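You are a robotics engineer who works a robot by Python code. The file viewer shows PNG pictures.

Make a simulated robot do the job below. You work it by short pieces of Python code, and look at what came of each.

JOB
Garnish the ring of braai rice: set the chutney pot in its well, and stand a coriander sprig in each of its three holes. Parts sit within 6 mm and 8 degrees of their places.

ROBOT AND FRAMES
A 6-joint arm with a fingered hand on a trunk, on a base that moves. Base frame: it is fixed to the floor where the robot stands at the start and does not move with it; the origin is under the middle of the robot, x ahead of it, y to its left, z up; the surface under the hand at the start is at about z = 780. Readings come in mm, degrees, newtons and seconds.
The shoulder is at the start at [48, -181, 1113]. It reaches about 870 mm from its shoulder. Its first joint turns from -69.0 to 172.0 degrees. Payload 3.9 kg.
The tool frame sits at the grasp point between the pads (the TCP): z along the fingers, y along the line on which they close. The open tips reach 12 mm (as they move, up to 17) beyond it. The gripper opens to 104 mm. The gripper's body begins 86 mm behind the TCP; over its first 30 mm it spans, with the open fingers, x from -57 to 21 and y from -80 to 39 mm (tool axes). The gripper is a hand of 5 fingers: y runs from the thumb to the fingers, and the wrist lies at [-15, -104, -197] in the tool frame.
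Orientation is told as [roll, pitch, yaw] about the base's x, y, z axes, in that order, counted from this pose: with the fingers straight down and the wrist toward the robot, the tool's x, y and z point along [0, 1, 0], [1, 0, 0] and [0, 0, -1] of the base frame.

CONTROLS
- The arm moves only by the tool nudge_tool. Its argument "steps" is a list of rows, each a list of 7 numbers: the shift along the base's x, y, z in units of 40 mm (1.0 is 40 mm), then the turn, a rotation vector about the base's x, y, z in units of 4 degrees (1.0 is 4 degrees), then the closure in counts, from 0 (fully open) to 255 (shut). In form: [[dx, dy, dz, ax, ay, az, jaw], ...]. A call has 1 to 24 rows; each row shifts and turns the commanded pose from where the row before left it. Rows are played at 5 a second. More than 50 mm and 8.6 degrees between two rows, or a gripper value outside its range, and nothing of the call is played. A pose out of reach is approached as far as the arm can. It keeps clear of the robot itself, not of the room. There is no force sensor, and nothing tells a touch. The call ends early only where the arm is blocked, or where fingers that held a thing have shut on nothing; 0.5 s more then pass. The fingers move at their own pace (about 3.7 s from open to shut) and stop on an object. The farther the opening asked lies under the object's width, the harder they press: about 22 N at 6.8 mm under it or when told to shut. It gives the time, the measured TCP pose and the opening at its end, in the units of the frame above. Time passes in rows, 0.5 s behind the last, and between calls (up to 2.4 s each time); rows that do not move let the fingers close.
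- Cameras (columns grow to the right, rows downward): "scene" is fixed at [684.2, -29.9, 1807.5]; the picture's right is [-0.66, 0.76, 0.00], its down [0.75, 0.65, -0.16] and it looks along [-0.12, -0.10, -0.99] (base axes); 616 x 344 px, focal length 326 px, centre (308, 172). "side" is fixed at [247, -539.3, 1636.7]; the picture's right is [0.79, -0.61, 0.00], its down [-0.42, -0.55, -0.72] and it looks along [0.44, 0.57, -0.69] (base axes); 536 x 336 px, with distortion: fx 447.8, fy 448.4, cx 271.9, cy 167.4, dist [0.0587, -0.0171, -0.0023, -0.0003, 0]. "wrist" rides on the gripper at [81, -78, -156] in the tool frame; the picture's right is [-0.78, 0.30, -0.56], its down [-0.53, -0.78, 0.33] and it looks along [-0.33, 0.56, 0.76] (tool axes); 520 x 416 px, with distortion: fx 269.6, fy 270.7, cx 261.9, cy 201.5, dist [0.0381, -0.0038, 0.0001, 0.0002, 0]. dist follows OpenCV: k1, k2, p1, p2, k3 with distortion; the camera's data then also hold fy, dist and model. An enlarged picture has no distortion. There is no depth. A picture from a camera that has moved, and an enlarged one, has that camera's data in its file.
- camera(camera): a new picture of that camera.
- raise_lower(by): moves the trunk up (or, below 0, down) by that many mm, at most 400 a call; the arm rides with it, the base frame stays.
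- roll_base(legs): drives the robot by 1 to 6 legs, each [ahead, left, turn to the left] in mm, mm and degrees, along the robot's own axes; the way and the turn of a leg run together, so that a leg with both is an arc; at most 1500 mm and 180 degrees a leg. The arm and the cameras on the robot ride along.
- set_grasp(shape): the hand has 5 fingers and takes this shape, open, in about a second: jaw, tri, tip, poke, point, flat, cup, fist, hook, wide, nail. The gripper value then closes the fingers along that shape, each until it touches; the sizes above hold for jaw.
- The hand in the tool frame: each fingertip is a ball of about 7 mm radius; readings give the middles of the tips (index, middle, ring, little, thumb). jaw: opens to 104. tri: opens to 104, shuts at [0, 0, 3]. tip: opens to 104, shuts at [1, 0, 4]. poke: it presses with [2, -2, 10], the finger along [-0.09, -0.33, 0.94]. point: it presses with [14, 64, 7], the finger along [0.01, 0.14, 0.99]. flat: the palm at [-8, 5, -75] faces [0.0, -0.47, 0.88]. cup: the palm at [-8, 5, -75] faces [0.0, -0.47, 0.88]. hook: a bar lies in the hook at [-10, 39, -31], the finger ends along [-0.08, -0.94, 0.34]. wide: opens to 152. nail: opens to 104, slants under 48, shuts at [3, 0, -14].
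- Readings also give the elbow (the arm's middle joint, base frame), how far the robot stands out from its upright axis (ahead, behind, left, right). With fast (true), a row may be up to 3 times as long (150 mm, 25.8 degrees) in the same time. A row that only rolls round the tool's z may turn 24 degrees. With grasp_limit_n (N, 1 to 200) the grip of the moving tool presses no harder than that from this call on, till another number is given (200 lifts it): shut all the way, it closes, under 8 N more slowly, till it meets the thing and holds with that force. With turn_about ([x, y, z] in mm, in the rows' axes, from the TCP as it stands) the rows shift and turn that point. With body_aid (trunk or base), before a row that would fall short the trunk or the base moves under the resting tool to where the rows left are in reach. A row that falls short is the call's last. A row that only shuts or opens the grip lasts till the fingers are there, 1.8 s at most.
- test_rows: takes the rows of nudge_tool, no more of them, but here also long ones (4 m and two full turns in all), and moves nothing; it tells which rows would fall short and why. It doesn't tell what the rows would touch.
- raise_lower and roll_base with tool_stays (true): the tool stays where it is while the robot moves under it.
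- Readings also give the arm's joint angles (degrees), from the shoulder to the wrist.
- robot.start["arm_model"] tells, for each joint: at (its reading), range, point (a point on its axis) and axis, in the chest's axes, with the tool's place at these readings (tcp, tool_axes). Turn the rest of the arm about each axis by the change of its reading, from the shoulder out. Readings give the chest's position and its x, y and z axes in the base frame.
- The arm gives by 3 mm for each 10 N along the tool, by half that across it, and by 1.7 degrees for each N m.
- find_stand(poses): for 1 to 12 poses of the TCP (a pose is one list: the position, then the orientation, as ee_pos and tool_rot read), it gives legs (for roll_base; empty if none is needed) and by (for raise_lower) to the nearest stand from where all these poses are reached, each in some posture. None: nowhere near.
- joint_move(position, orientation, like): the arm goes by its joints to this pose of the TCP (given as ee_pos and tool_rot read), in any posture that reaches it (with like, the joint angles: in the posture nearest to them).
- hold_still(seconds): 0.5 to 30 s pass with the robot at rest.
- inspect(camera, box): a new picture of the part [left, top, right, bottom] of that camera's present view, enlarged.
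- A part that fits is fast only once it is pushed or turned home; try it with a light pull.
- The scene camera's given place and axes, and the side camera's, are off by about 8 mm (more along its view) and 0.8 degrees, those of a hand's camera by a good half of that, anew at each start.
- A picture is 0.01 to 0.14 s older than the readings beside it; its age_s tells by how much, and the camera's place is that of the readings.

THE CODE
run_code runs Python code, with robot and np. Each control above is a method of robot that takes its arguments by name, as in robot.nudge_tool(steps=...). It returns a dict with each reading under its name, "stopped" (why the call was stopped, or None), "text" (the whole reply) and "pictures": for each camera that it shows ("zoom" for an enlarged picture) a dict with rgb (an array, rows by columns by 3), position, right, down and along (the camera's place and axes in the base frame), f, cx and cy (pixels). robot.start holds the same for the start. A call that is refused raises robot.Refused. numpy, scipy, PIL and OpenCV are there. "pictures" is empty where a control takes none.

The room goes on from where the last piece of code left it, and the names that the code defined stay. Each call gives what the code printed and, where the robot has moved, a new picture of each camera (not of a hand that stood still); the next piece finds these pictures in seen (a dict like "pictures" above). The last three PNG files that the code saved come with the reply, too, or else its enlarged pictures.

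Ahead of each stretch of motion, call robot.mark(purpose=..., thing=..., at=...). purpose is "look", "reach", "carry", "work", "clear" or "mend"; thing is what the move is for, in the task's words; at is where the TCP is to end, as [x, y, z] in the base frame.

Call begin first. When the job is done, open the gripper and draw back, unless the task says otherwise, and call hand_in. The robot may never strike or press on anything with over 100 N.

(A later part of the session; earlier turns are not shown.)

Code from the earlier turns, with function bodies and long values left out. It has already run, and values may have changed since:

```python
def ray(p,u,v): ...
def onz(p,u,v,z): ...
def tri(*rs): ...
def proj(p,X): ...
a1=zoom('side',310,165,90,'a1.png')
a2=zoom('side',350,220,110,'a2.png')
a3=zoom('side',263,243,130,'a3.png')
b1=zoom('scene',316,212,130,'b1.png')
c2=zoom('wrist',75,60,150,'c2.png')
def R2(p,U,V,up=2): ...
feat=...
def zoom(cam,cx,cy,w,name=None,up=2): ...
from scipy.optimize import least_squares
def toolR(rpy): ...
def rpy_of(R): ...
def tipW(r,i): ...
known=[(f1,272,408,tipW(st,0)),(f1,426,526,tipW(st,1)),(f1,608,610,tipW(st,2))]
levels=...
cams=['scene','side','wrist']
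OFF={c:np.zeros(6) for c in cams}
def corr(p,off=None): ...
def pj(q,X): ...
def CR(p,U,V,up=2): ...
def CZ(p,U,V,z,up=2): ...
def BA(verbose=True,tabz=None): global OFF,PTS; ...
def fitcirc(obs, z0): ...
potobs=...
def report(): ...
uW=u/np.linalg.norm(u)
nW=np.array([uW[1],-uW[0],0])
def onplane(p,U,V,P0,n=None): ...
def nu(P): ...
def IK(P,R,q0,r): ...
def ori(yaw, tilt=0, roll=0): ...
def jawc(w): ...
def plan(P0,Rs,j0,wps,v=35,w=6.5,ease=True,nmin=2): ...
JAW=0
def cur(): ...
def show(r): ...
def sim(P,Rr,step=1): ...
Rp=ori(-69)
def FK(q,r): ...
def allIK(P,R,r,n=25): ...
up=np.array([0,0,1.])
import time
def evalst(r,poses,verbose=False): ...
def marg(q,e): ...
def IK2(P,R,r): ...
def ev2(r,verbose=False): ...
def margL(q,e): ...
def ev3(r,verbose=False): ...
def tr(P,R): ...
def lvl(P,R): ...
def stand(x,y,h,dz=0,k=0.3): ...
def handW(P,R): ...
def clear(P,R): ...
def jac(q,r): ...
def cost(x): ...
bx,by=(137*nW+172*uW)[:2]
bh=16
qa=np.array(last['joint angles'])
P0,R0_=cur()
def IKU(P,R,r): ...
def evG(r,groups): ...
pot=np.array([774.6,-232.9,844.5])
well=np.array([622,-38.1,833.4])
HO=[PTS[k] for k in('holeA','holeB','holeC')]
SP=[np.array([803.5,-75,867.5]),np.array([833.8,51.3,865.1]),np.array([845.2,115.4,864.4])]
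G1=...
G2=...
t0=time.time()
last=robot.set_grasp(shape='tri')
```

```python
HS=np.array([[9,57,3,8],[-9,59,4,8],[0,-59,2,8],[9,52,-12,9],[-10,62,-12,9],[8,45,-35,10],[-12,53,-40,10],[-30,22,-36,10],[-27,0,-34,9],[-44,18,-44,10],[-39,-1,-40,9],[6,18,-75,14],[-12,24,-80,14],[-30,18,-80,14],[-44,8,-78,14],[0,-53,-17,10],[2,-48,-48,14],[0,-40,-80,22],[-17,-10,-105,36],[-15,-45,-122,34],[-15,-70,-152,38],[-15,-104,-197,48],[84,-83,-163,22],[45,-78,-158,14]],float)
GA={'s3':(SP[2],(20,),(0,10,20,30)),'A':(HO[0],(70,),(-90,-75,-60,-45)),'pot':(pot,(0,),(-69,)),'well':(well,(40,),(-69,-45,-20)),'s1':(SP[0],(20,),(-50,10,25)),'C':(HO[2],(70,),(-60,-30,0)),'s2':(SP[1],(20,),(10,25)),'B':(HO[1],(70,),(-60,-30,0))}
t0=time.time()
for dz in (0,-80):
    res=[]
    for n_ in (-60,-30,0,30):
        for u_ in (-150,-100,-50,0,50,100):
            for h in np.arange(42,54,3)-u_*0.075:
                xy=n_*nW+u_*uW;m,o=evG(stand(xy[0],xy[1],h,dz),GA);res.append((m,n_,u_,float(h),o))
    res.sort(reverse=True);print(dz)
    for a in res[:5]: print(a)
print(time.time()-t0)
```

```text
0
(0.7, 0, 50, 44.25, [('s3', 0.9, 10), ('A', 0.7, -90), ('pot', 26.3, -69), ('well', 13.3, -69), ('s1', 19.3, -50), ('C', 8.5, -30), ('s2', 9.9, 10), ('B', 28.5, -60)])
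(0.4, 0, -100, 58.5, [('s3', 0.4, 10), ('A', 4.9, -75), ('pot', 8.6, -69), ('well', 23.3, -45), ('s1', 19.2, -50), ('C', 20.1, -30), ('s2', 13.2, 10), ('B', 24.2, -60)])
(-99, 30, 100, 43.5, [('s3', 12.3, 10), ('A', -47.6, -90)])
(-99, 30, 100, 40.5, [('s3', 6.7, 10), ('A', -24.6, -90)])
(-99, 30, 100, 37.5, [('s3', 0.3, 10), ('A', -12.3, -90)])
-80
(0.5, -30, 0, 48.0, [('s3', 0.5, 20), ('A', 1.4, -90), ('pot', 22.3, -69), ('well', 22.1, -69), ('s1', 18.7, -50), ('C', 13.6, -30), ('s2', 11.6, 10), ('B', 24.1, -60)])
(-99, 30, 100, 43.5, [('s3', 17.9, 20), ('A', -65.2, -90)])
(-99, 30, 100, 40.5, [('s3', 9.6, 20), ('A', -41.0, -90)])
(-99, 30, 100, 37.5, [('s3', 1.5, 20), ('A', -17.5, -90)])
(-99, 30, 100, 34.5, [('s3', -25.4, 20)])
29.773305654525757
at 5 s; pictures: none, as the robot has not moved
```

```python
def clear(P,R):
    W=handW(P,R);N=np.stack([W@nW,W@uW,W[:,2]],1);r=HS[:,3]
    def box(lo,hi): return float((np.linalg.norm(np.maximum(0,np.maximum(np.array(lo)-N,N-np.array(hi))),axis=1)-r).min().round())
    return dict(wall=box([867,-2e3,0],[1e3,2e3,2e3]),shR=box([657,-900,1160],[900,-376,1400]),shL=box([658,268,1157],[900,900,1400]),sk1=box([760,-117,800],[769,-108,1016]),sk2=box([746,-305,800],[780,-270,1017]),on1=box([792,45,800],[808,69,912]),on2=box([792,176,800],[802,202,912]))
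bx,by=(0*nW+50*uW)[:2];bh=35;s1=stand(bx,by,bh)
C=[clear(*FK(last['joint angles'],stand(bx*t,by*t,bh*t))[:2]) for t in np.linspace(0,1,21)];print({k:min(c[k] for c in C) for k in C[0]})
P,R,_=FK(last['joint angles'],s1);print(nu(P),rpy_of(R))
def NU(n,u,z): return n*nW+u*uW+z*up
def sim(P,Rr,r=None,q=None,step=1):
    r=last if r is None else r
    q=np.array(last['joint angles']) if q is None else q
    for i,(p,R) in enumerate(zip(P,Rr)):
        q,e=IK(p,R,q,r);c=clear(p,R);k=min(c,key=c.get)
        if i%step==0 or i==len(P)-1: print(nu(p),q,round(e,1),'det',round(np.linalg.det(jac(q,r)),2),k,c[k])
    return q
rows,P_,R_=plan(P,R,0,[(NU(780,0,975),ori(-66),20),(pot+50*up,Rp,50),(pot-6*up,Rp,50),(pot+75*up,Rp,50),(well+90*up,ori(-35),50),(well+15*up,ori(-35),50)])
sim(P_,R_,s1)
print(evG(s1,G1))
```

```text
{'wall': 171.0, 'shR': 105.0, 'shL': 104.0, 'sk1': 86.0, 'sk2': 108.0, 'on1': 172.0, 'on2': 178.0}
[ 615.7  183.8 1062.2] [ 32.   -2.9 -16.2]
[ 615.7  183.8 1062.2] [ 15.8  99.3   0.  133.   56.1 -66.9 113.9] 0.0 det 0.18 shL 104.0
[ 627.   172.3 1061.9] [ 15.9 100.3   0.  131.3  58.1 -68.4 113.5] 0.0 det 0.2 shL 115.0
[ 648.8  150.  1059.5] [ 14.9 103.4   0.  127.7  61.6 -70.  113.6] 0.0 det 0.24 shL 117.0
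[ 669.3  128.5 1054.7] [ 12.4 107.2   0.  123.9  65.  -70.6 114.3] 0.0 det 0.29 shL 104.0
[ 688.5  107.9 1047.9] [  8.9 111.1   0.  119.8  68.2 -70.7 115.2] 0.0 det 0.35 shL 96.0
[ 706.6   88.1 1039.2] [  4.7 114.9   0.  115.5  71.6 -70.6 116.1] 0.0 det 0.42 shL 96.0
[ 723.6   69.  1028.9] [ -0.2 118.6   0.  110.9  75.1 -70.3 116.9] 0.0 det 0.5 wall 82.0
[ 739.4   50.7 1017.1] [ -5.6 122.1   0.  105.8  79.  -70.1 117.5] 0.0 det 0.58 wall 68.0
[ 754.1   33.1 1004. ] [-11.6 125.5   0.  100.3  83.4 -69.9 117.7] 0.0 det 0.66 wall 56.0
[767.7  16.1 989.8] [-18.1 128.7   0.   94.1  88.3 -69.8 117.3] 0.0 det 0.74 wall 46.0
[780.2  -0.2 974.8] [-25.2 131.7   0.   87.2  93.7 -70.  116.3] 0.0 det 0.82 wall 37.0
[793.3 -18.6 951.8] [-28.5 129.5   0.   84.1  92.4 -68.  115.9] 0.0 det 0.79 wall 24.0
[804.5 -35.  920. ] [-33.5 128.    0.   81.   91.9 -64.5 116.5] 0.0 det 0.75 wall 14.0
[807.9 -40.  886.5] [-39.  128.2   0.   79.3  92.2 -60.7 118.7] 0.0 det 0.73 wall 11.0
[807.9 -40.  845.4] [-45.7 129.2   0.   78.   92.6 -55.6 121.9] 0.0 det 0.7 wall 11.0
[807.9 -40.  849.7] [-45.  129.    0.   78.2  92.5 -56.1 121.6] 0.0 det 0.7 wall 11.0
[807.9 -40.  896.4] [-37.5 128.1   0.   79.4  92.3 -61.8 117.9] 0.0 det 0.73 wall 11.0
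[807.6 -39.8 919.7] [-33.8 127.6   0.   80.1  91.9 -64.3 115.7] 0.0 det 0.74 wall 11.0
[794.7 -29.7 920.8] [-29.2 125.    0.   86.3  85.8 -65.2 116.4] 0.0 det 0.71 wall 21.0
[767.1  -8.1 921.7] [-23.7 122.4   0.   95.6  79.5 -68.1 119.3] 0.0 det 0.66 wall 45.0
[730.5  20.5 922.3] [-19.4 121.4   0.  105.4  75.2 -71.1 123.1] 0.0 det 0.59 on1 48.0
[690.9  51.5 922.8] [-17.2 123.    0.  114.4  73.2 -72.1 127.6] 0.0 det 0.53 on1 46.0
[654.2  80.2 923.1] [-16.6 127.    0.  121.7  72.7 -70.6 131.9] 0.0 det 0.49 on1 77.0
[626.4 101.9 923.3] [-16.5 130.9   0.  126.8  71.9 -68.1 134.7] 0.0 det 0.46 shL 90.0
[613.3 112.2 923.4] [-15.8 131.    0.  129.5  69.4 -67.1 134. ] 0.0 det 0.43 shL 102.0
[612.9 112.4 908.2] [-18.2 129.8   0.  129.5  66.2 -66.8 135.3] 0.0 det 0.43 shL 113.0
[612.9 112.4 866. ] [-25.8 129.5   0.  128.3  59.9 -64.5 141.1] 0.0 det 0.45 on1 116.0
[612.9 112.4 848.4] [-29.2 129.8   0.  127.4  57.4 -63.3 143.7] 0.0 det 0.47 on1 116.0
(8.8, [('pot', 17.8, -69), ('well', 13.7, -20), ('s1', 13.4, -14), ('A', 8.8, -70)])
at 5 s; pictures: none, as the robot has not moved
```

```python
last=robot.roll_base(legs=[[float(bx-0.9),float(by-4.1),35.0]]);print(last['text'])
```

```text
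clock: 7.6
ee_pos: [627.7, 26.9, 1059.2]
tool_rot: [32.0, -2.6, -16.3]
opening: 101.8
shape: tri
fingertips: [[9.2, 57.1, 3.2], [-9.1, 59.0, 3.7], [-25.0, -7.0, -55.3], [-37.8, -8.1, -61.1], [1.0, -59.9, 1.8]]
joint angles: [16.1, 98.8, 0.0, 133.0, 56.2, -67.3, 113.6]
elbow: [345.5, -332.7, 1167.0]
trunk travel left (down, up): [-223.0, 234.0]
robot x, y, heading: [-4.8, 50.4, 35.1]
stands out: [561.0, 316.0, 284.0, 587.0]
chest position: [7.8, 47.7, 1116.8]
chest axes: [[0.8111, 0.5668, -0.1444], [-0.5723, 0.82, 0.0041], [0.1207, 0.0794, 0.9895]]
at 8 s; pictures: scene, wrist, side
```

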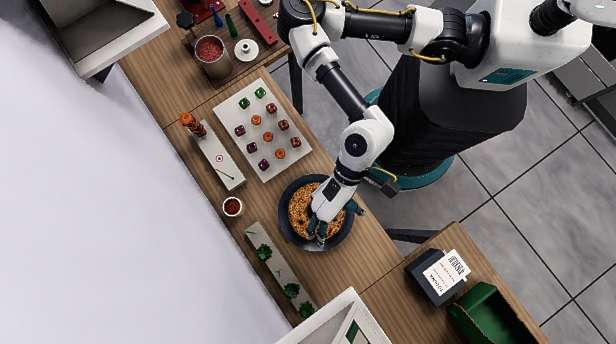

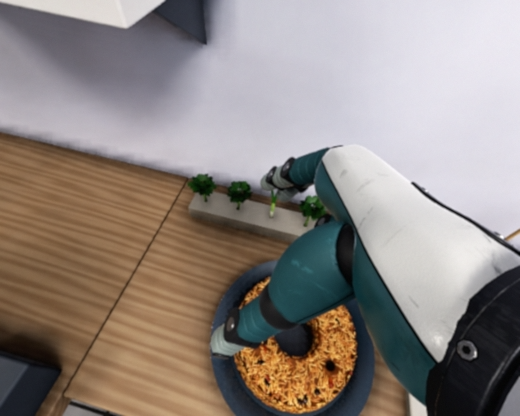

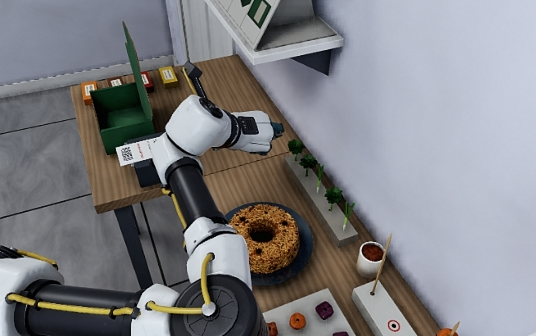

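```python
l1=zoom('wrist',255,205,150,'l1.png')
l2=zoom('wrist',295,345,160,'l2.png')
l3=zoom('wrist',80,360,130,'l3.png')
for p,ks in ((l1,['rackc3','onion2','on2tipA','on2tipB']),(l2,['holeA','holeB','holeC']),(l3,['tabc1'])):
    for k in ks: print(k,pj(corr(p),PTS[k])*2)
```

```text
rackc3 [ 66.4 434.2]
onion2 [639.8 500.2]
on2tipA [715.9 265.4]
on2tipB [636.5 276.1]
holeA [750.1 550.8]
holeB [575.5  70.6]
holeC [272.6 405.9]
tabc1 [417.6 673.6]
at 8 s; pictures: l1.png, l2.png, l3.png
```

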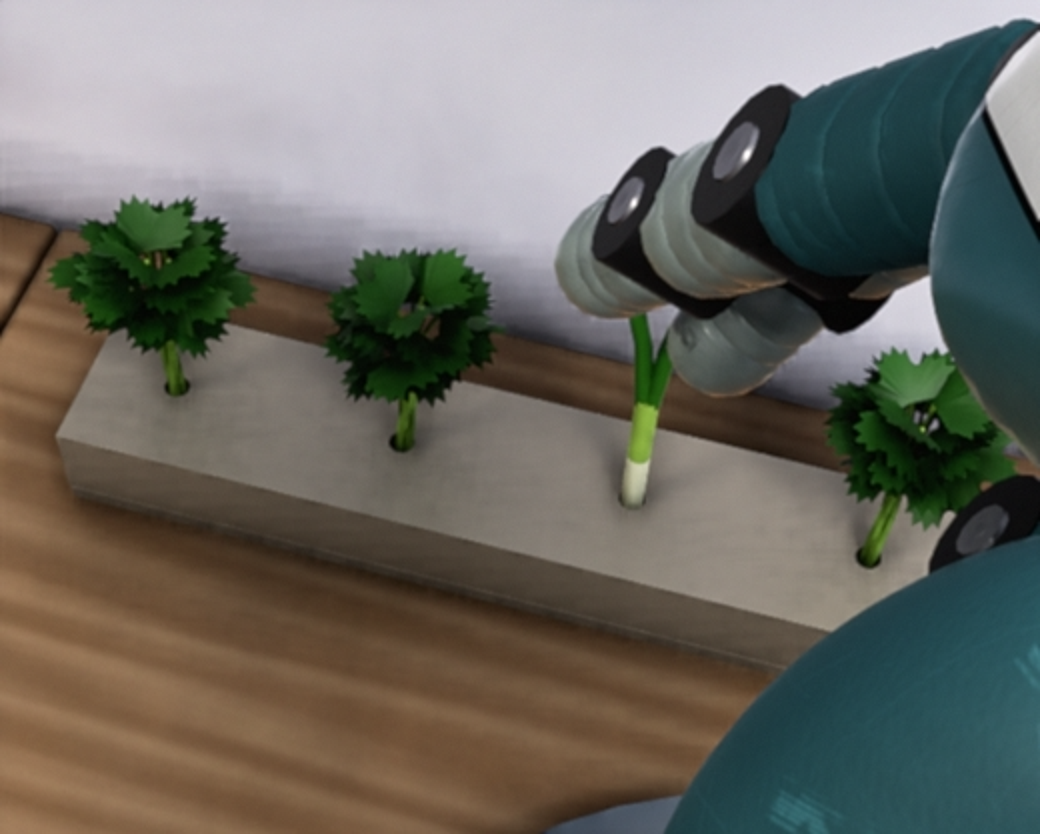

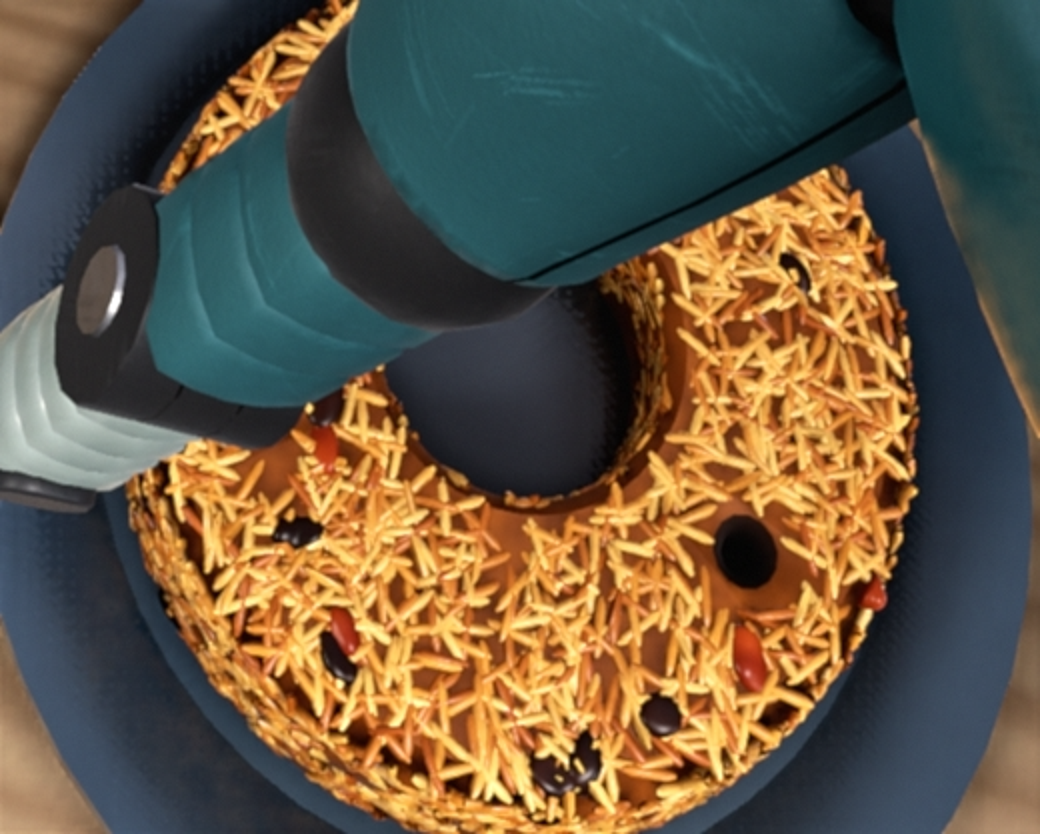

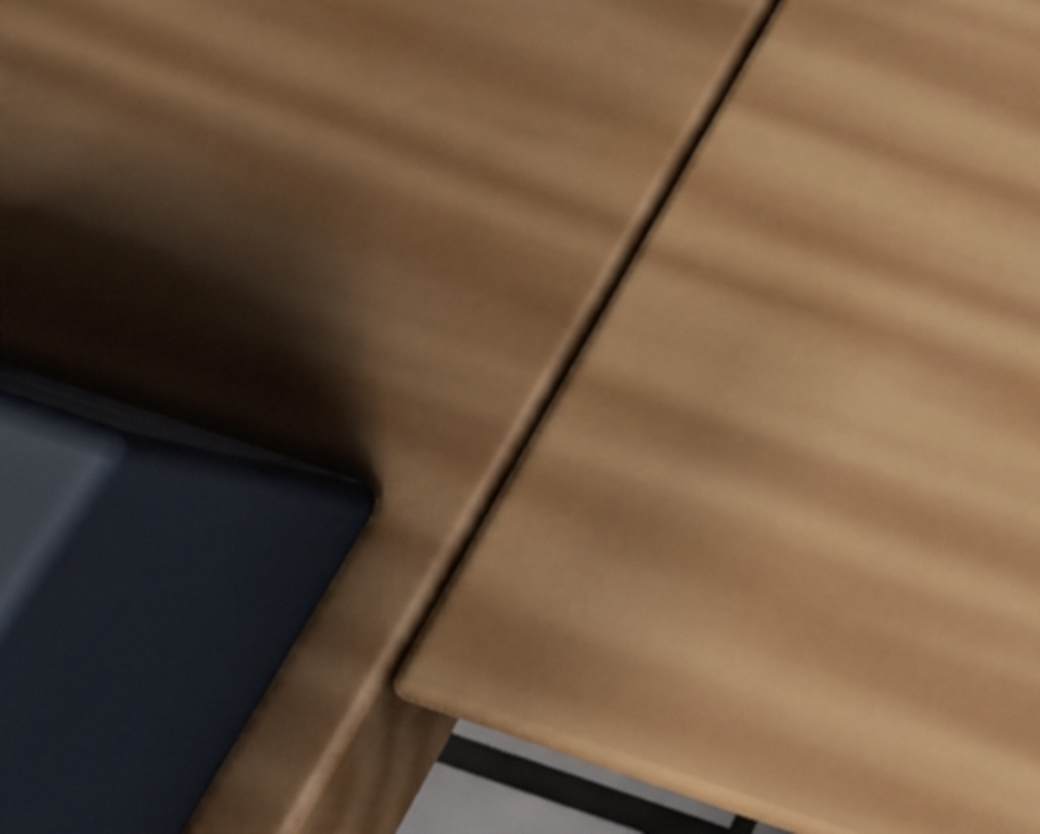

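```python
feat['rackc3'].append((l1,57,435));feat['onion2'].append((l1,632.5,499));feat['holeA'].append((l2,746,552))
feat['r1']=[(a2,346,235),(l1,869,558)];feat['r2']=[(a1,494,457),(l1,402,442)];feat['r3']=[(a1,368,277),(l1,177,387)]
feat['bean']=[(l2,661,716),(b1,709,132),(a3,375,398)]
levels[1]+=['r1','r2','r3']
def BA(tabz=(780,2)):
    global OFF,PTS
    names=list(feat)
    X0=np.array([tri(*[CR(*a) for a in feat[n]])[0] for n in names])
    def res(x,det=False):
        off={c:x[6*i:6*i+6] for i,c in enumerate(cams)}
        P=dict(zip(names,x[18:].reshape(-1,3)));r=[];cache={};D={}
        def C(p):
            if id(p) not in cache: cache[id(p)]=corr(p,off)
            return cache[id(p)]
        for n in names:
            D[n]=[]
            for p,U,V in feat[n]:
                e=(pj(C(p),P[n])*2-[U,V])/(np.hypot(1.5,p['f']*.003) if p['cam']=='wrist' else 1.5); r+=list(e);D[n].append(e)
        for p,U,V,X in known:
            q=C(p);e=pj(q,X)*2-[U,V]; s=1.0*2*q['f']/np.linalg.norm(X-q['position']);r+=list(e/s)
        for L in levels:
            zs=np.array([P[n][2] for n in L]);r+=list((zs-zs.mean())/0.3)
        r.append((P['tabc1'][2]-tabz[0])/tabz[1])
        for c in cams: r+=list(off[c]/((0.55 if c=='wrist' else 1)*np.array([5,5,8,.5,.5,.5])))
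        return (P,off,D) if det else np.array(r)
    s=least_squares(res,np.r_[np.concatenate([OFF[c] for c in cams]),X0.ravel()],x_scale='jac')
    PTS,OFF,D=res(s.x,True)
    print('cost',round(s.cost,1),'outliers',[n for n in D if np.abs(D[n]).max()>2])
    with np.printoptions(precision=2): print(OFF)
BA();report()
pot=fitcirc(potobs,840)[0][[0,1,3]]
rows,P_,R_=plan(*cur(),0,[(NU(778,2,975),ori(-66),30),(pot+45*up,Rp,55)])
sim(P_,R_,step=2);print(len(rows),robot.test_rows(steps=rows+[[0,0,-1.3,0,0,0,55]])['text'])
```

```text
cost 35.3 outliers []
{'scene': array([ 6.67, -7.05,  4.38,  0.56,  0.18,  0.02]), 'side': array([  2.98,   3.46, -12.99,   0.21,   0.31,  -1.03]), 'wrist': array([ 3.99,  1.72, -5.24, -0.23, -0.24,  0.3 ])}
table 782.2601091875193 rack 814.1279224003162 ring 836.1178091816096
pot rim (array([ 773.6, -232.6,   27.9,  847.5]), np.float64(0.25993244454948794))
pot foot (array([ 776.1, -231.1,   27.7,  783.3]), np.float64(0.37680990801929326))
holes [[581.6 -78.8 836.1]
 [676.2 -51.2 836.1]
 [605.1  16.5 836.1]] centre [621.  -37.8 836.1] [56.8 56.8 56.6]
well bottom (array([620.1, -37.7,  30.3, 790.3]), np.float64(0.1797311396670196))
ring outer (array([621.5, -37.8,  85.8, 812.3]), np.float64(0.19300943479403543))
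plate (array([620.4, -38.8, 117.7, 801.9]), np.float64(0.48523537047638854))
hole dia 12.263011910859857
s1 [802.9 -70.5 814.1]
s2 [833.6  54.7 814.1]
s3 [848.5 117.3 814.1]
crowns (array([802.6, -74.3, 870.5]), [0.3, 0.3]) (array([832.6,  52.1, 868.2]), [0.0, 0.0]) (array([843.9, 116.3, 867.5]), [0.1, 0.1])
wall [[ 809.3 -339.1  782.3]
 [ 865.2 -117.4  782.3]
 [ 921.2  114.5  782.3]
 [ 945.7  217.9  782.3]
 [ 807.1 -342.5  782.3]]
[ 602.9  176.9 1059.2] [ 16.4  97.4   0.  132.3  56.1 -68.  112.1] 0.0 det 0.17 shL 112.0
[ 637.3  146.8 1056.7] [ 13.6 104.2   0.  126.5  61.8 -68.  113.3] 0.0 det 0.25 shL 128.0
[ 678.7  109.  1046.5] [  6.6 113.4   0.  118.1  69.1 -66.8 115.2] 0.0 det 0.38 shL 101.0
[ 715.1   73.4 1029.5] [ -2.7 121.3   0.  108.7  76.8 -66.  116.4] 0.0 det 0.54 wall 90.0
[ 746.6   39.9 1007.1] [-13.8 128.    0.   97.9  85.5 -65.9 116.1] 0.0 det 0.7 wall 63.0
[773.3   8.1 980.6] [-26.8 133.8   0.   84.6  96.  -66.9 113.8] 0.0 det 0.83 wall 42.0
[794.9 -21.3 937.2] [-35.6 132.5   0.   77.1  97.7 -63.7 113.1] 0.0 det 0.8 wall 23.0
[806.8 -39.9 892.5] [-43.2 131.6   0.   72.7  98.7 -58.7 113.9] 0.0 det 0.73 wall 12.0
14 every row is in reach
fingertips at the last pose, as now bent (base frame): [[802.0, -283.0, 838.0], [786.0, -290.0, 837.0], [747.0, -234.0, 895.0], [735.0, -237.0, 901.0], [751.0, -176.0, 838.0]]
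at 8 s; pictures: scene, wrist, side
```

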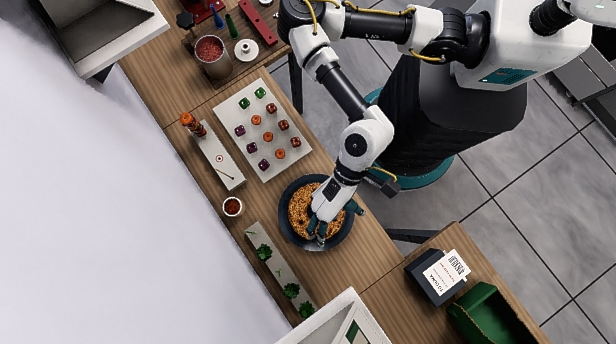

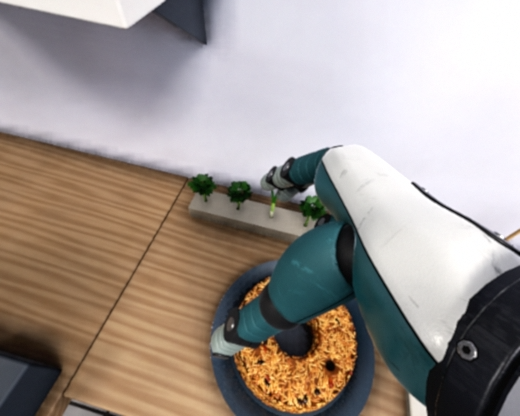

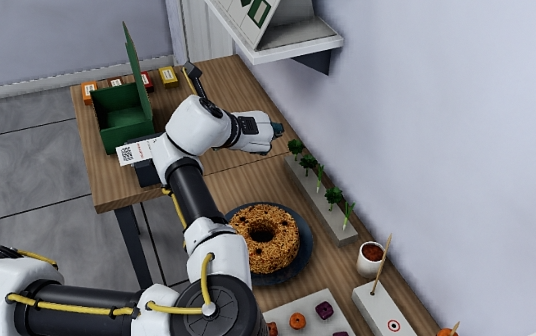

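```python
def run(rows,**kw):
    global last,JAW
    last=robot.nudge_tool(steps=rows,**kw);JAW=rows[-1][6];show(last);return last
robot.mark(purpose='reach',thing='chutney pot',at=[774,-232,840])
run(rows);print(pot+45*up)
m1=zoom('wrist',215,225,190,'m1.png')
m2=zoom('side',370,240,170,'m2.png')
m3=zoom('scene',232,205,130,'m3.png')
```

```text
{'stopped': None, 'clock': 10.8, 'ee_pos': [774.3, -232.0, 893.5], 'tool_rot': [0.2, 0.0, -69.0], 'opening': 82.8, 'fingertips': [[8.6, 47.9, 3.5], [-9.2, 48.3, 3.8], [-25.0, -7.0, -55.3], [-36.7, -8.3, -62.3], [0.0, -48.5, 2.1]], 'joint angles': [-41.1, 131.0, 0.0, 74.9, 96.8, -59.7, 115.5], 'elbow': [434.1, -176.5, 1234.6], 'chest position': [8.4, 47.8, 1117.4], 'robot x, y, heading': [-4.8, 50.4, 35.1]}
[ 773.6 -232.6  892.5]
at 11 s; pictures: scene, wrist, side, m1.png, m2.png, m3.png
```

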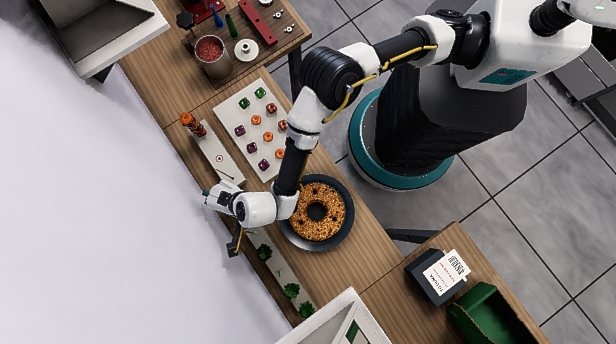

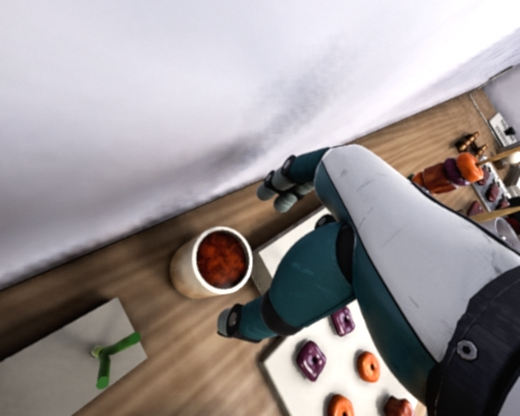

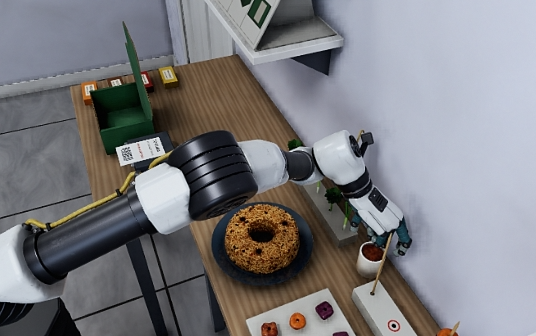

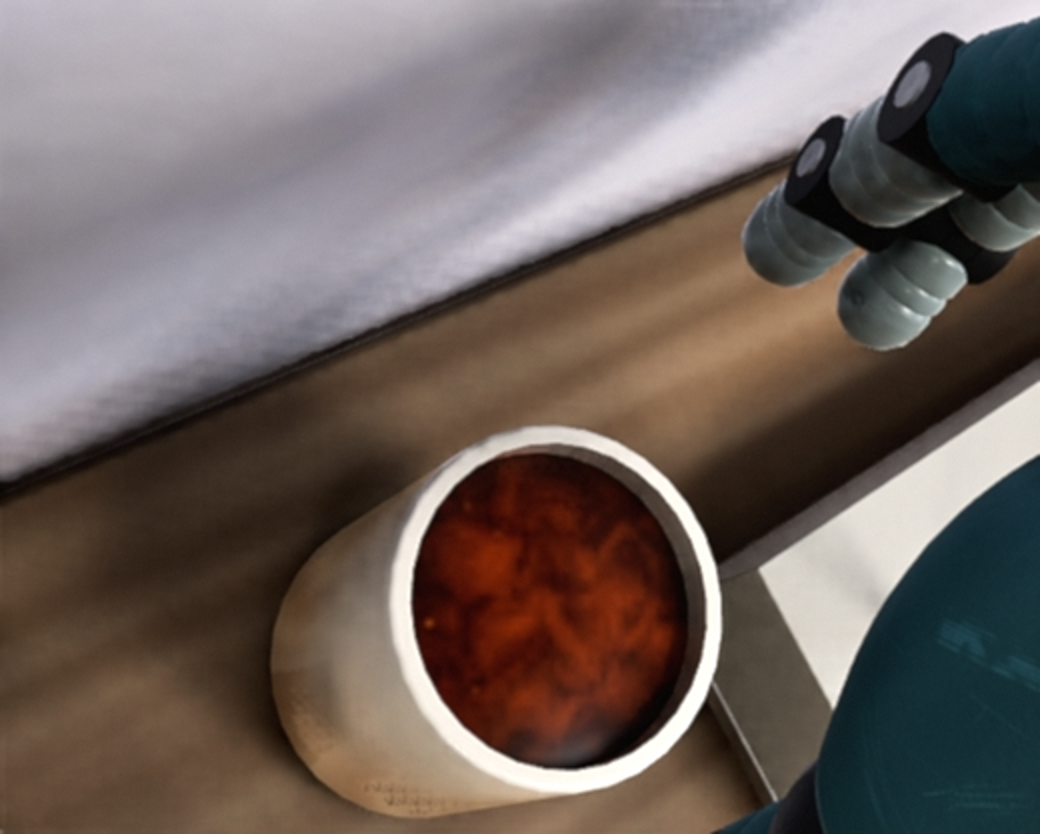

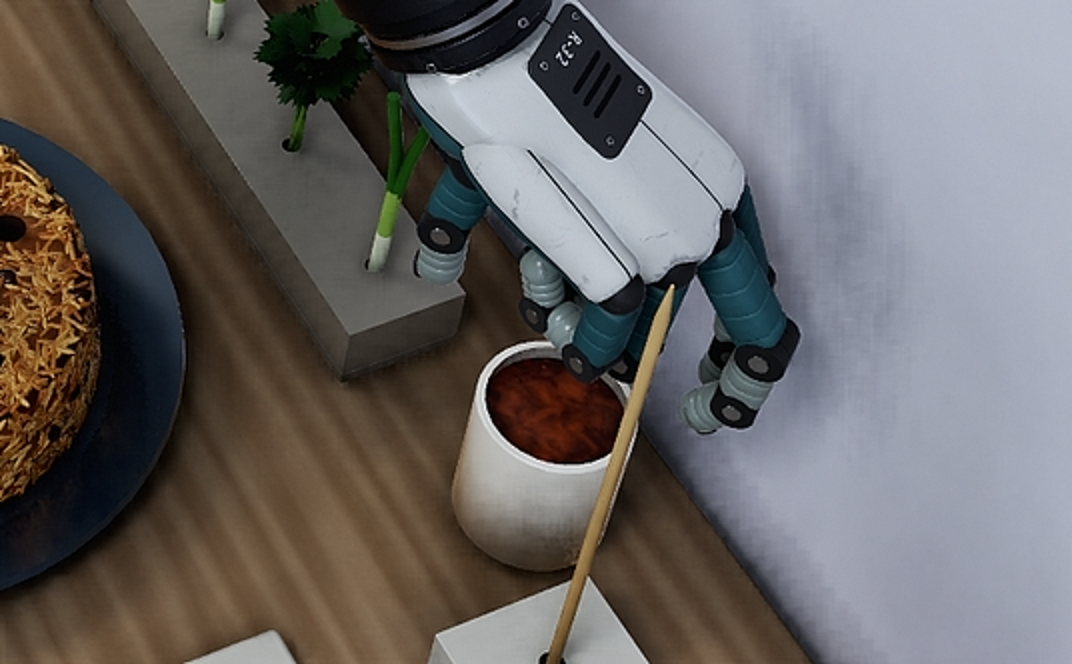

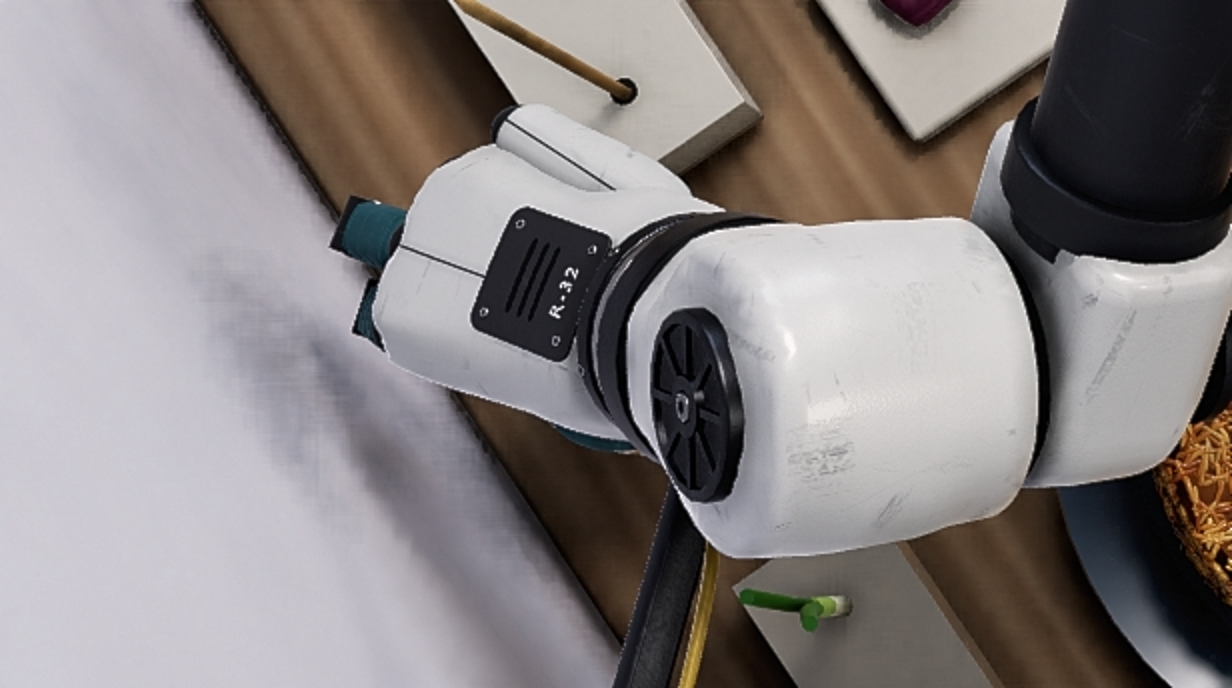

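```python
m4=zoom('wrist',115,340,140,'m4.png')
m5=zoom('wrist',340,360,140,'m5.png')
print(pj(corr(m1),PTS['seed'])*2,pj(corr(m1),np.array([tipW(last,0),tipW(last,1)]))*2,pj(corr(m2),np.array([tipW(last,i) for i in (0,1,4)]))*2)
for k in ('rackc1','rackc2','on1tipA','on1tipB'): print(k,pj(corr(m4),PTS[k])*2)
for k in ('p1','p2','o1','o3'): print(k,pj(corr(m5),PTS[k])*2)
rimM=(m1,[(545,425),(390,595),(722,615),(560,793),(440,470),(680,487),(440,733),(672,745)])
print(fitcirc([rimM],847.5));pre=last
```

```text
[457.3 621.7] [[781.4 235.5]
 [872.  297.3]] [[724.7 373.2]
 [706.6 412. ]
 [446.9 264.1]]
rackc1 [797.5 541.6]
rackc2 [571.7 101.2]
on1tipA [734.6 392.1]
on1tipB [515.1 703.5]
p1 [351.9 418.2]
p2 [580.2 128.2]
o1 [763.1 465.2]
o3 [556.  804.7]
(array([ 776.2, -230.3,   28. ,  847.5]), np.float64(0.4576295126899943))
at 11 s; pictures: m4.png, m5.png
```

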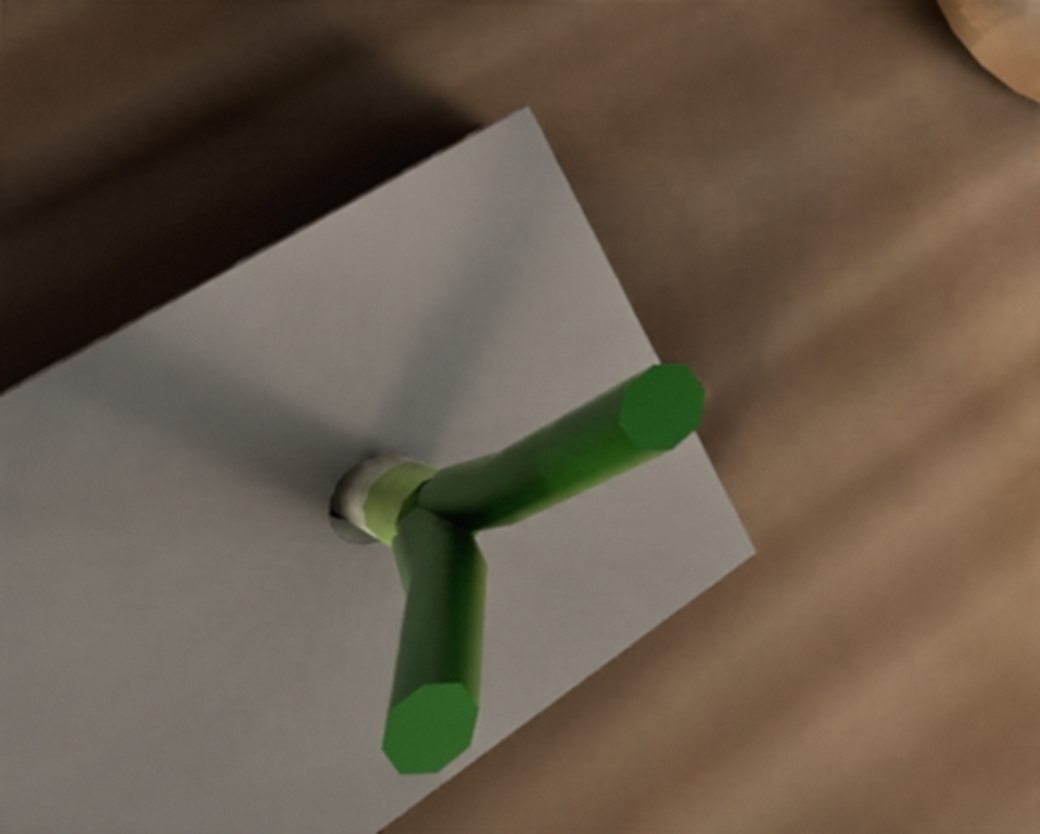

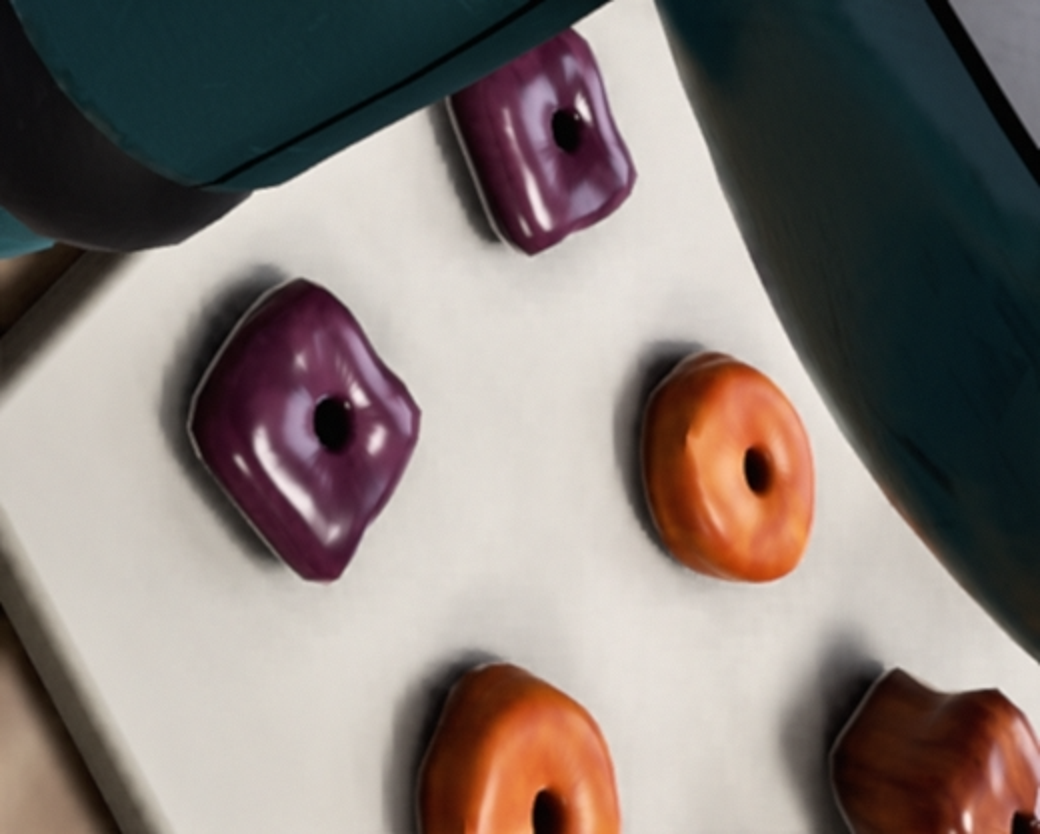

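```python
for k,a in dict(seed=(m1,429,623),rackc1=(m4,756,552),rackc2=(m4,528,106),on1tipA=(m4,662,406),on1tipB=(m4,430,728),p1=(m5,333,424),p2=(m5,567,130),o1=(m5,757,469)).items(): feat[k].append(a)
known+=[(m2,698,410,tipW(pre,1)),(m2,438,264,tipW(pre,4)),(m1,786,240,tipW(pre,0)),(m1,880,304,tipW(pre,1))]
potobs.append(rimM)
BA();report()
for p,U,V,X in known: q=corr(p);print((pj(q,X)*2-[U,V])/(2*q['f']/np.linalg.norm(X-q['position'])))
print(fitcirc([rimM],fitcirc(potobs,845)[0][3]))
print('rack height',onplane(a2,425,598,PTS['rackc1']),onplane(c2,251,365,PTS['rackc1']),PTS['rackc1'])
```

```text
cost 51.5 outliers ['skewtip']
{'scene': array([ 3.17, -5.41,  4.06,  0.53,  0.33, -0.03]), 'side': array([  7.08,   4.3 , -12.87,   0.23,   0.16,  -0.96]), 'wrist': array([ 4.87,  0.35, -1.52, -0.4 , -0.48,  0.31])}
table 779.6424660430233 rack 810.4842035911066 ring 832.9785394711083
pot rim (array([ 776.1, -232.8,   28. ,  844.2]), np.float64(0.8231034222971481))
pot foot (array([ 777.9, -231.4,   27.8,  780.6]), np.float64(0.37191375954749617))
holes [[583.7 -78.4 833. ]
 [678.4 -50.6 832.9]
 [607.1  17.3 833. ]] centre [623.  -37.2 833. ] [57.  56.9 56.8]
well bottom (array([622.1, -37. ,  30.4, 787.6]), np.float64(0.18174226313842823))
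ring outer (array([623.5, -37.1,  86.1, 809.6]), np.float64(0.18928159219461804))
plate (array([622.4, -38.1, 118.1, 798.6]), np.float64(0.5377240087074142))
hole dia 12.304692997447022
s1 [805.6 -69.8 810.5]
s2 [836.3  55.9 810.5]
s3 [851.3 118.8 810.5]
crowns (array([805.2, -73.8, 867.2]), [0.3, 0.3]) (array([835.4,  53.1, 864.9]), [0.0, 0.0]) (array([846.7, 117.5, 864.3]), [0.0, 0.0])
wall [[ 811.7 -338.8  779.6]
 [ 867.7 -116.7  779.6]
 [ 923.9  115.8  779.6]
 [ 947.7  218.9  779.6]
 [ 808.9 -343.   779.6]]
[-0.9  0.1]
[-0.9 -0.3]
[-0.4  1. ]
[ 1.6 -0.2]
[ 1.7 -0.8]
[-0.6 -0. ]
[-0.9 -0.3]
(array([ 776.3, -233.2,   28.1,  844.2]), np.float64(0.42397096156274827))
rack height [ 760.2 -151.8  783.4] [ 759.7 -151.2  782.1] [ 759.8 -151.3  810.5]
at 11 s; pictures: none, as the robot has not moved
```

```python
Pg=np.array([776.3,-232.6,839.3])
rows,P_,R_=plan(*cur(),JAW,[(Pg,Rp,80)],v=18)
rows+=[[0,0,0,0,0,0,255],[0,0,0,0,0,0,255]]
run(rows,grasp_limit_n=15)
n1=zoom('wrist',250,250,170,'n1.png')
n2=zoom('side',372,250,110,'n2.png')
```

```text
{'stopped': None, 'clock': 15.1, 'ee_pos': [774.4, -231.3, 837.8], 'tool_rot': [0.0, 0.0, -69.0], 'opening': 47.2, 'fingertips': [[8.7, 29.0, 3.8], [-8.6, 28.7, 4.6], [-24.9, -5.1, -66.7], [-36.9, -5.3, -71.2], [0.2, -35.1, 3.3]], 'joint angles': [-50.2, 132.4, 0.0, 72.4, 98.2, -53.3, 118.6], 'elbow': [450.7, -157.5, 1202.0], 'chest position': [8.6, 47.2, 1116.8], 'robot x, y, heading': [-4.8, 50.4, 35.1]}
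at 15 s; pictures: scene, wrist, side, n1.png, n2.png
```

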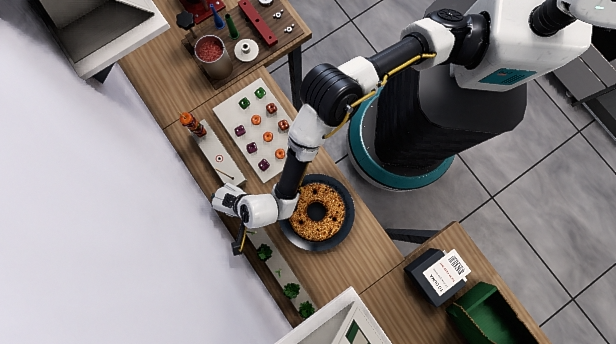

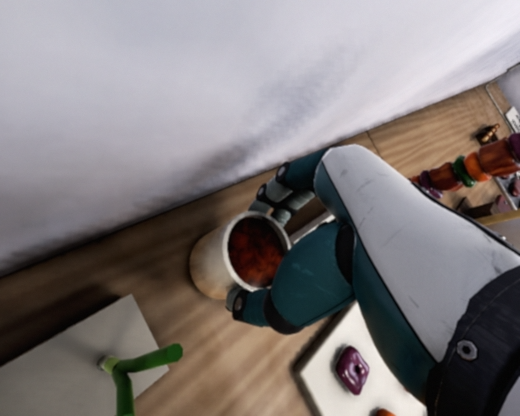

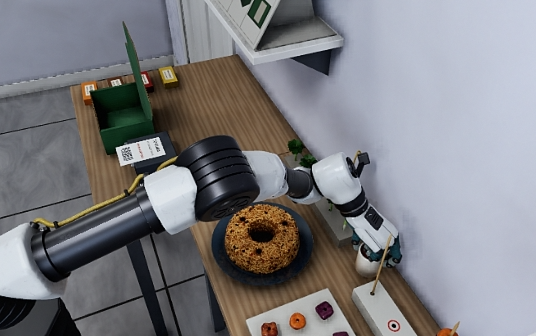

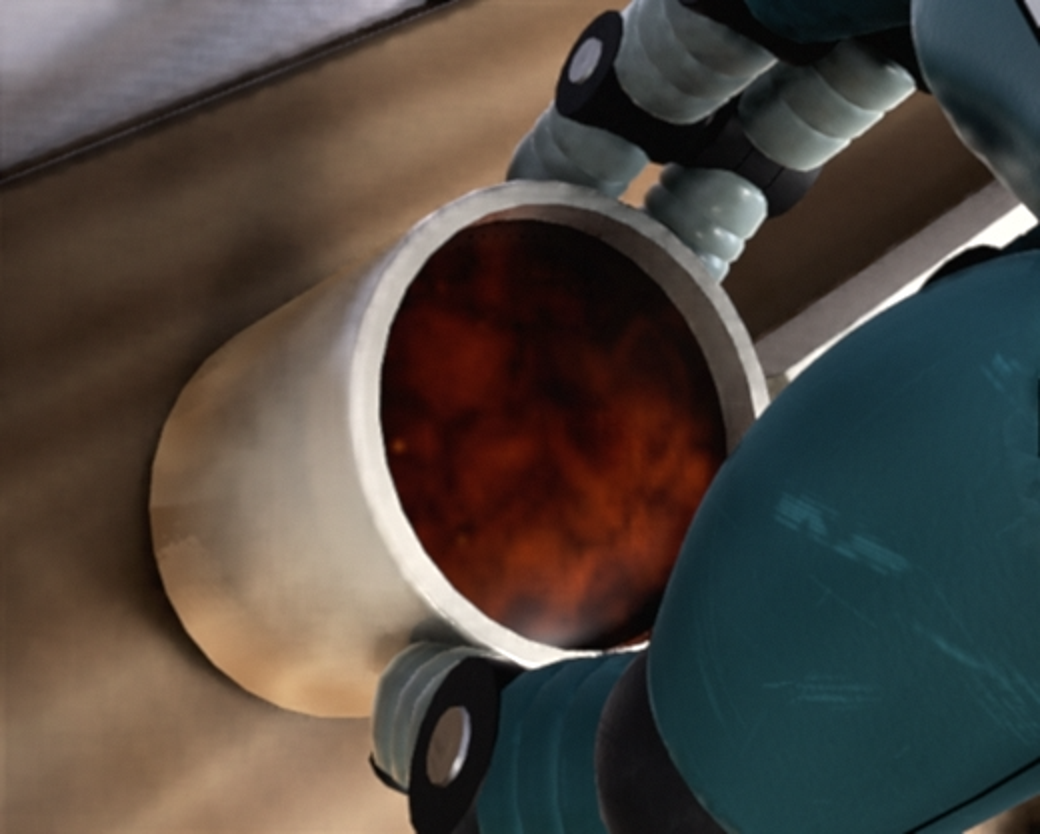

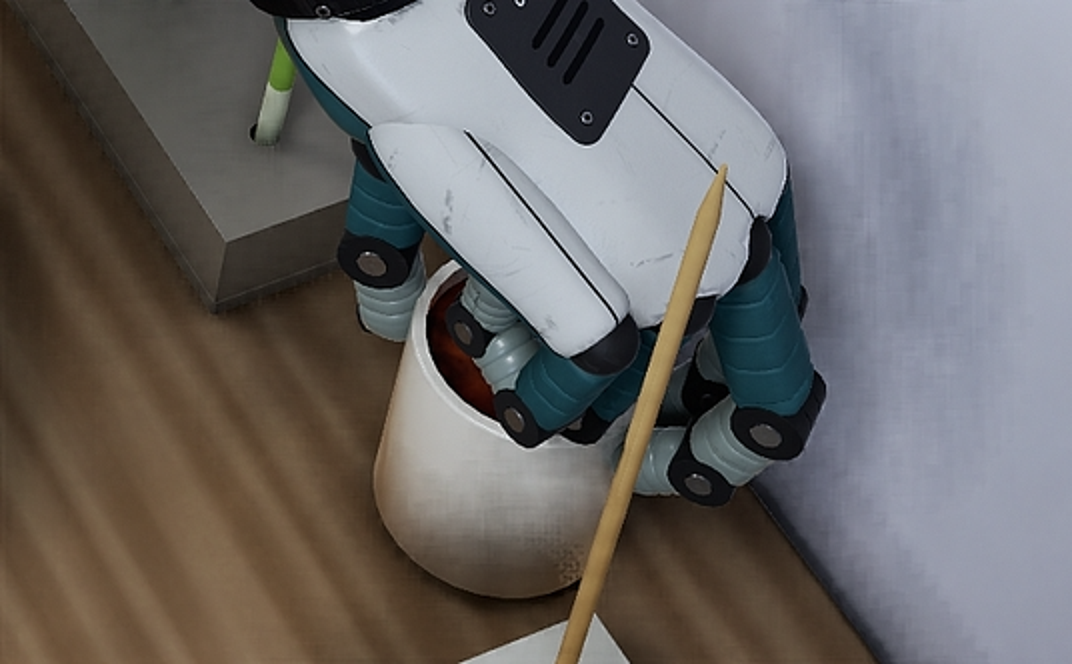

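```python
grasp=last
rimN=(n1,[(545,180),(349,410),(400,240),(690,246),(750,340),(410,584),(480,643)])
print('rim now',fitcirc([rimN],844.2),'foot',fitcirc([(n2,[(373,480),(395,545),(450,583),(515,598),(565,591)])],780.6))
well=np.mean([PTS[k] for k in('holeA','holeB','holeC')],0);Pc,_=cur();Rw=ori(-45)
Pw=well+Rw@np.array([0,3,0])+72*up
rows,P_,R_=plan(*cur(),255,[(Pc+32*up,Rp,255,20),(Pc+NU(-35,22,72),Rp,255,26),(Pw+NU(25,-20,9),ori(-48),255,32),(Pw,Rw,255,18)])
sim(P_,R_,step=2);print(len(rows),robot.test_rows(steps=rows+[[0,0,-1.5,0,0,0,255]])['text'])
robot.mark(purpose='carry',thing='chutney pot',at=[623,-39,845])
run(rows);print(Pw)
o1=zoom('wrist',215,270,240,'o1.png')
o2=zoom('side',263,225,130,'o2.png')
o3=zoom('scene',316,205,130,'o3.png')
```

```text
rim now (array([ 775.4, -230.2,   28. ,  844.2]), np.float64(0.40343615471798344)) foot (array([ 778.9, -228.2,   28.9,  780.6]), np.float64(0.6397778005810295))
[807.3 -38.5 837.8] [-51.9 133.1   0.   70.7 100.1 -52.5 117.6] 0.0 det 0.69 wall 12.0
[807.3 -38.5 865.6] [-47.2 132.3   0.   72.   99.2 -55.7 115.9] 0.0 det 0.72 wall 12.0
[784.2 -24.4 904.5] [-37.  130.9   0.   80.9  94.3 -62.6 119.2] 0.0 det 0.77 sk1 34.0
[743.8   5.2 911.7] [-28.9 129.    0.   94.5  86.3 -66.1 125.4] 0.0 det 0.74 sk1 51.0
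[693.   48.  913.3] [-24.  130.3   0.  107.8  81.1 -67.2 131.3] 0.0 det 0.65 on1 51.0
[647.9  86.5 914. ] [-22.2 134.7   0.  117.4  78.7 -65.  136. ] 0.0 det 0.58 on1 84.0
[620.4 108.7 907.4] [-22.9 139.    0.  122.2  77.4 -62.1 140.1] 0.0 det 0.54 shL 94.0
[616.3 112.  905. ] [-23.3 139.6   0.  122.8  76.9 -61.5 141. ] 0.0 det 0.54 shL 98.0
13 every row is in reach
fingertips at the last pose, as now bent (base frame): [[652.0, -55.0, 841.0], [640.0, -67.0, 841.0], [604.0, -54.0, 911.0], [595.0, -62.0, 916.0], [601.0, -16.0, 842.0]]
{'stopped': None, 'clock': 18.8, 'ee_pos': [626.1, -39.6, 906.3], 'tool_rot': [-0.2, -0.1, -45.2], 'opening': 45.5, 'fingertips': [[8.7, 29.0, 3.8], [-8.7, 28.0, 3.7], [-25.7, -3.8, -65.1], [-36.9, -5.3, -71.2], [1.0, -35.1, 3.3]], 'joint angles': [-22.6, 139.8, 0.0, 123.3, 77.5, -62.1, 141.0], 'elbow': [388.9, -161.4, 1314.5], 'chest position': [7.7, 49.2, 1117.6], 'robot x, y, heading': [-4.8, 50.4, 35.1]}
[625.2 -39.4 905. ]
at 19 s; pictures: scene, wrist, side, o1.png, o2.png, o3.png
```

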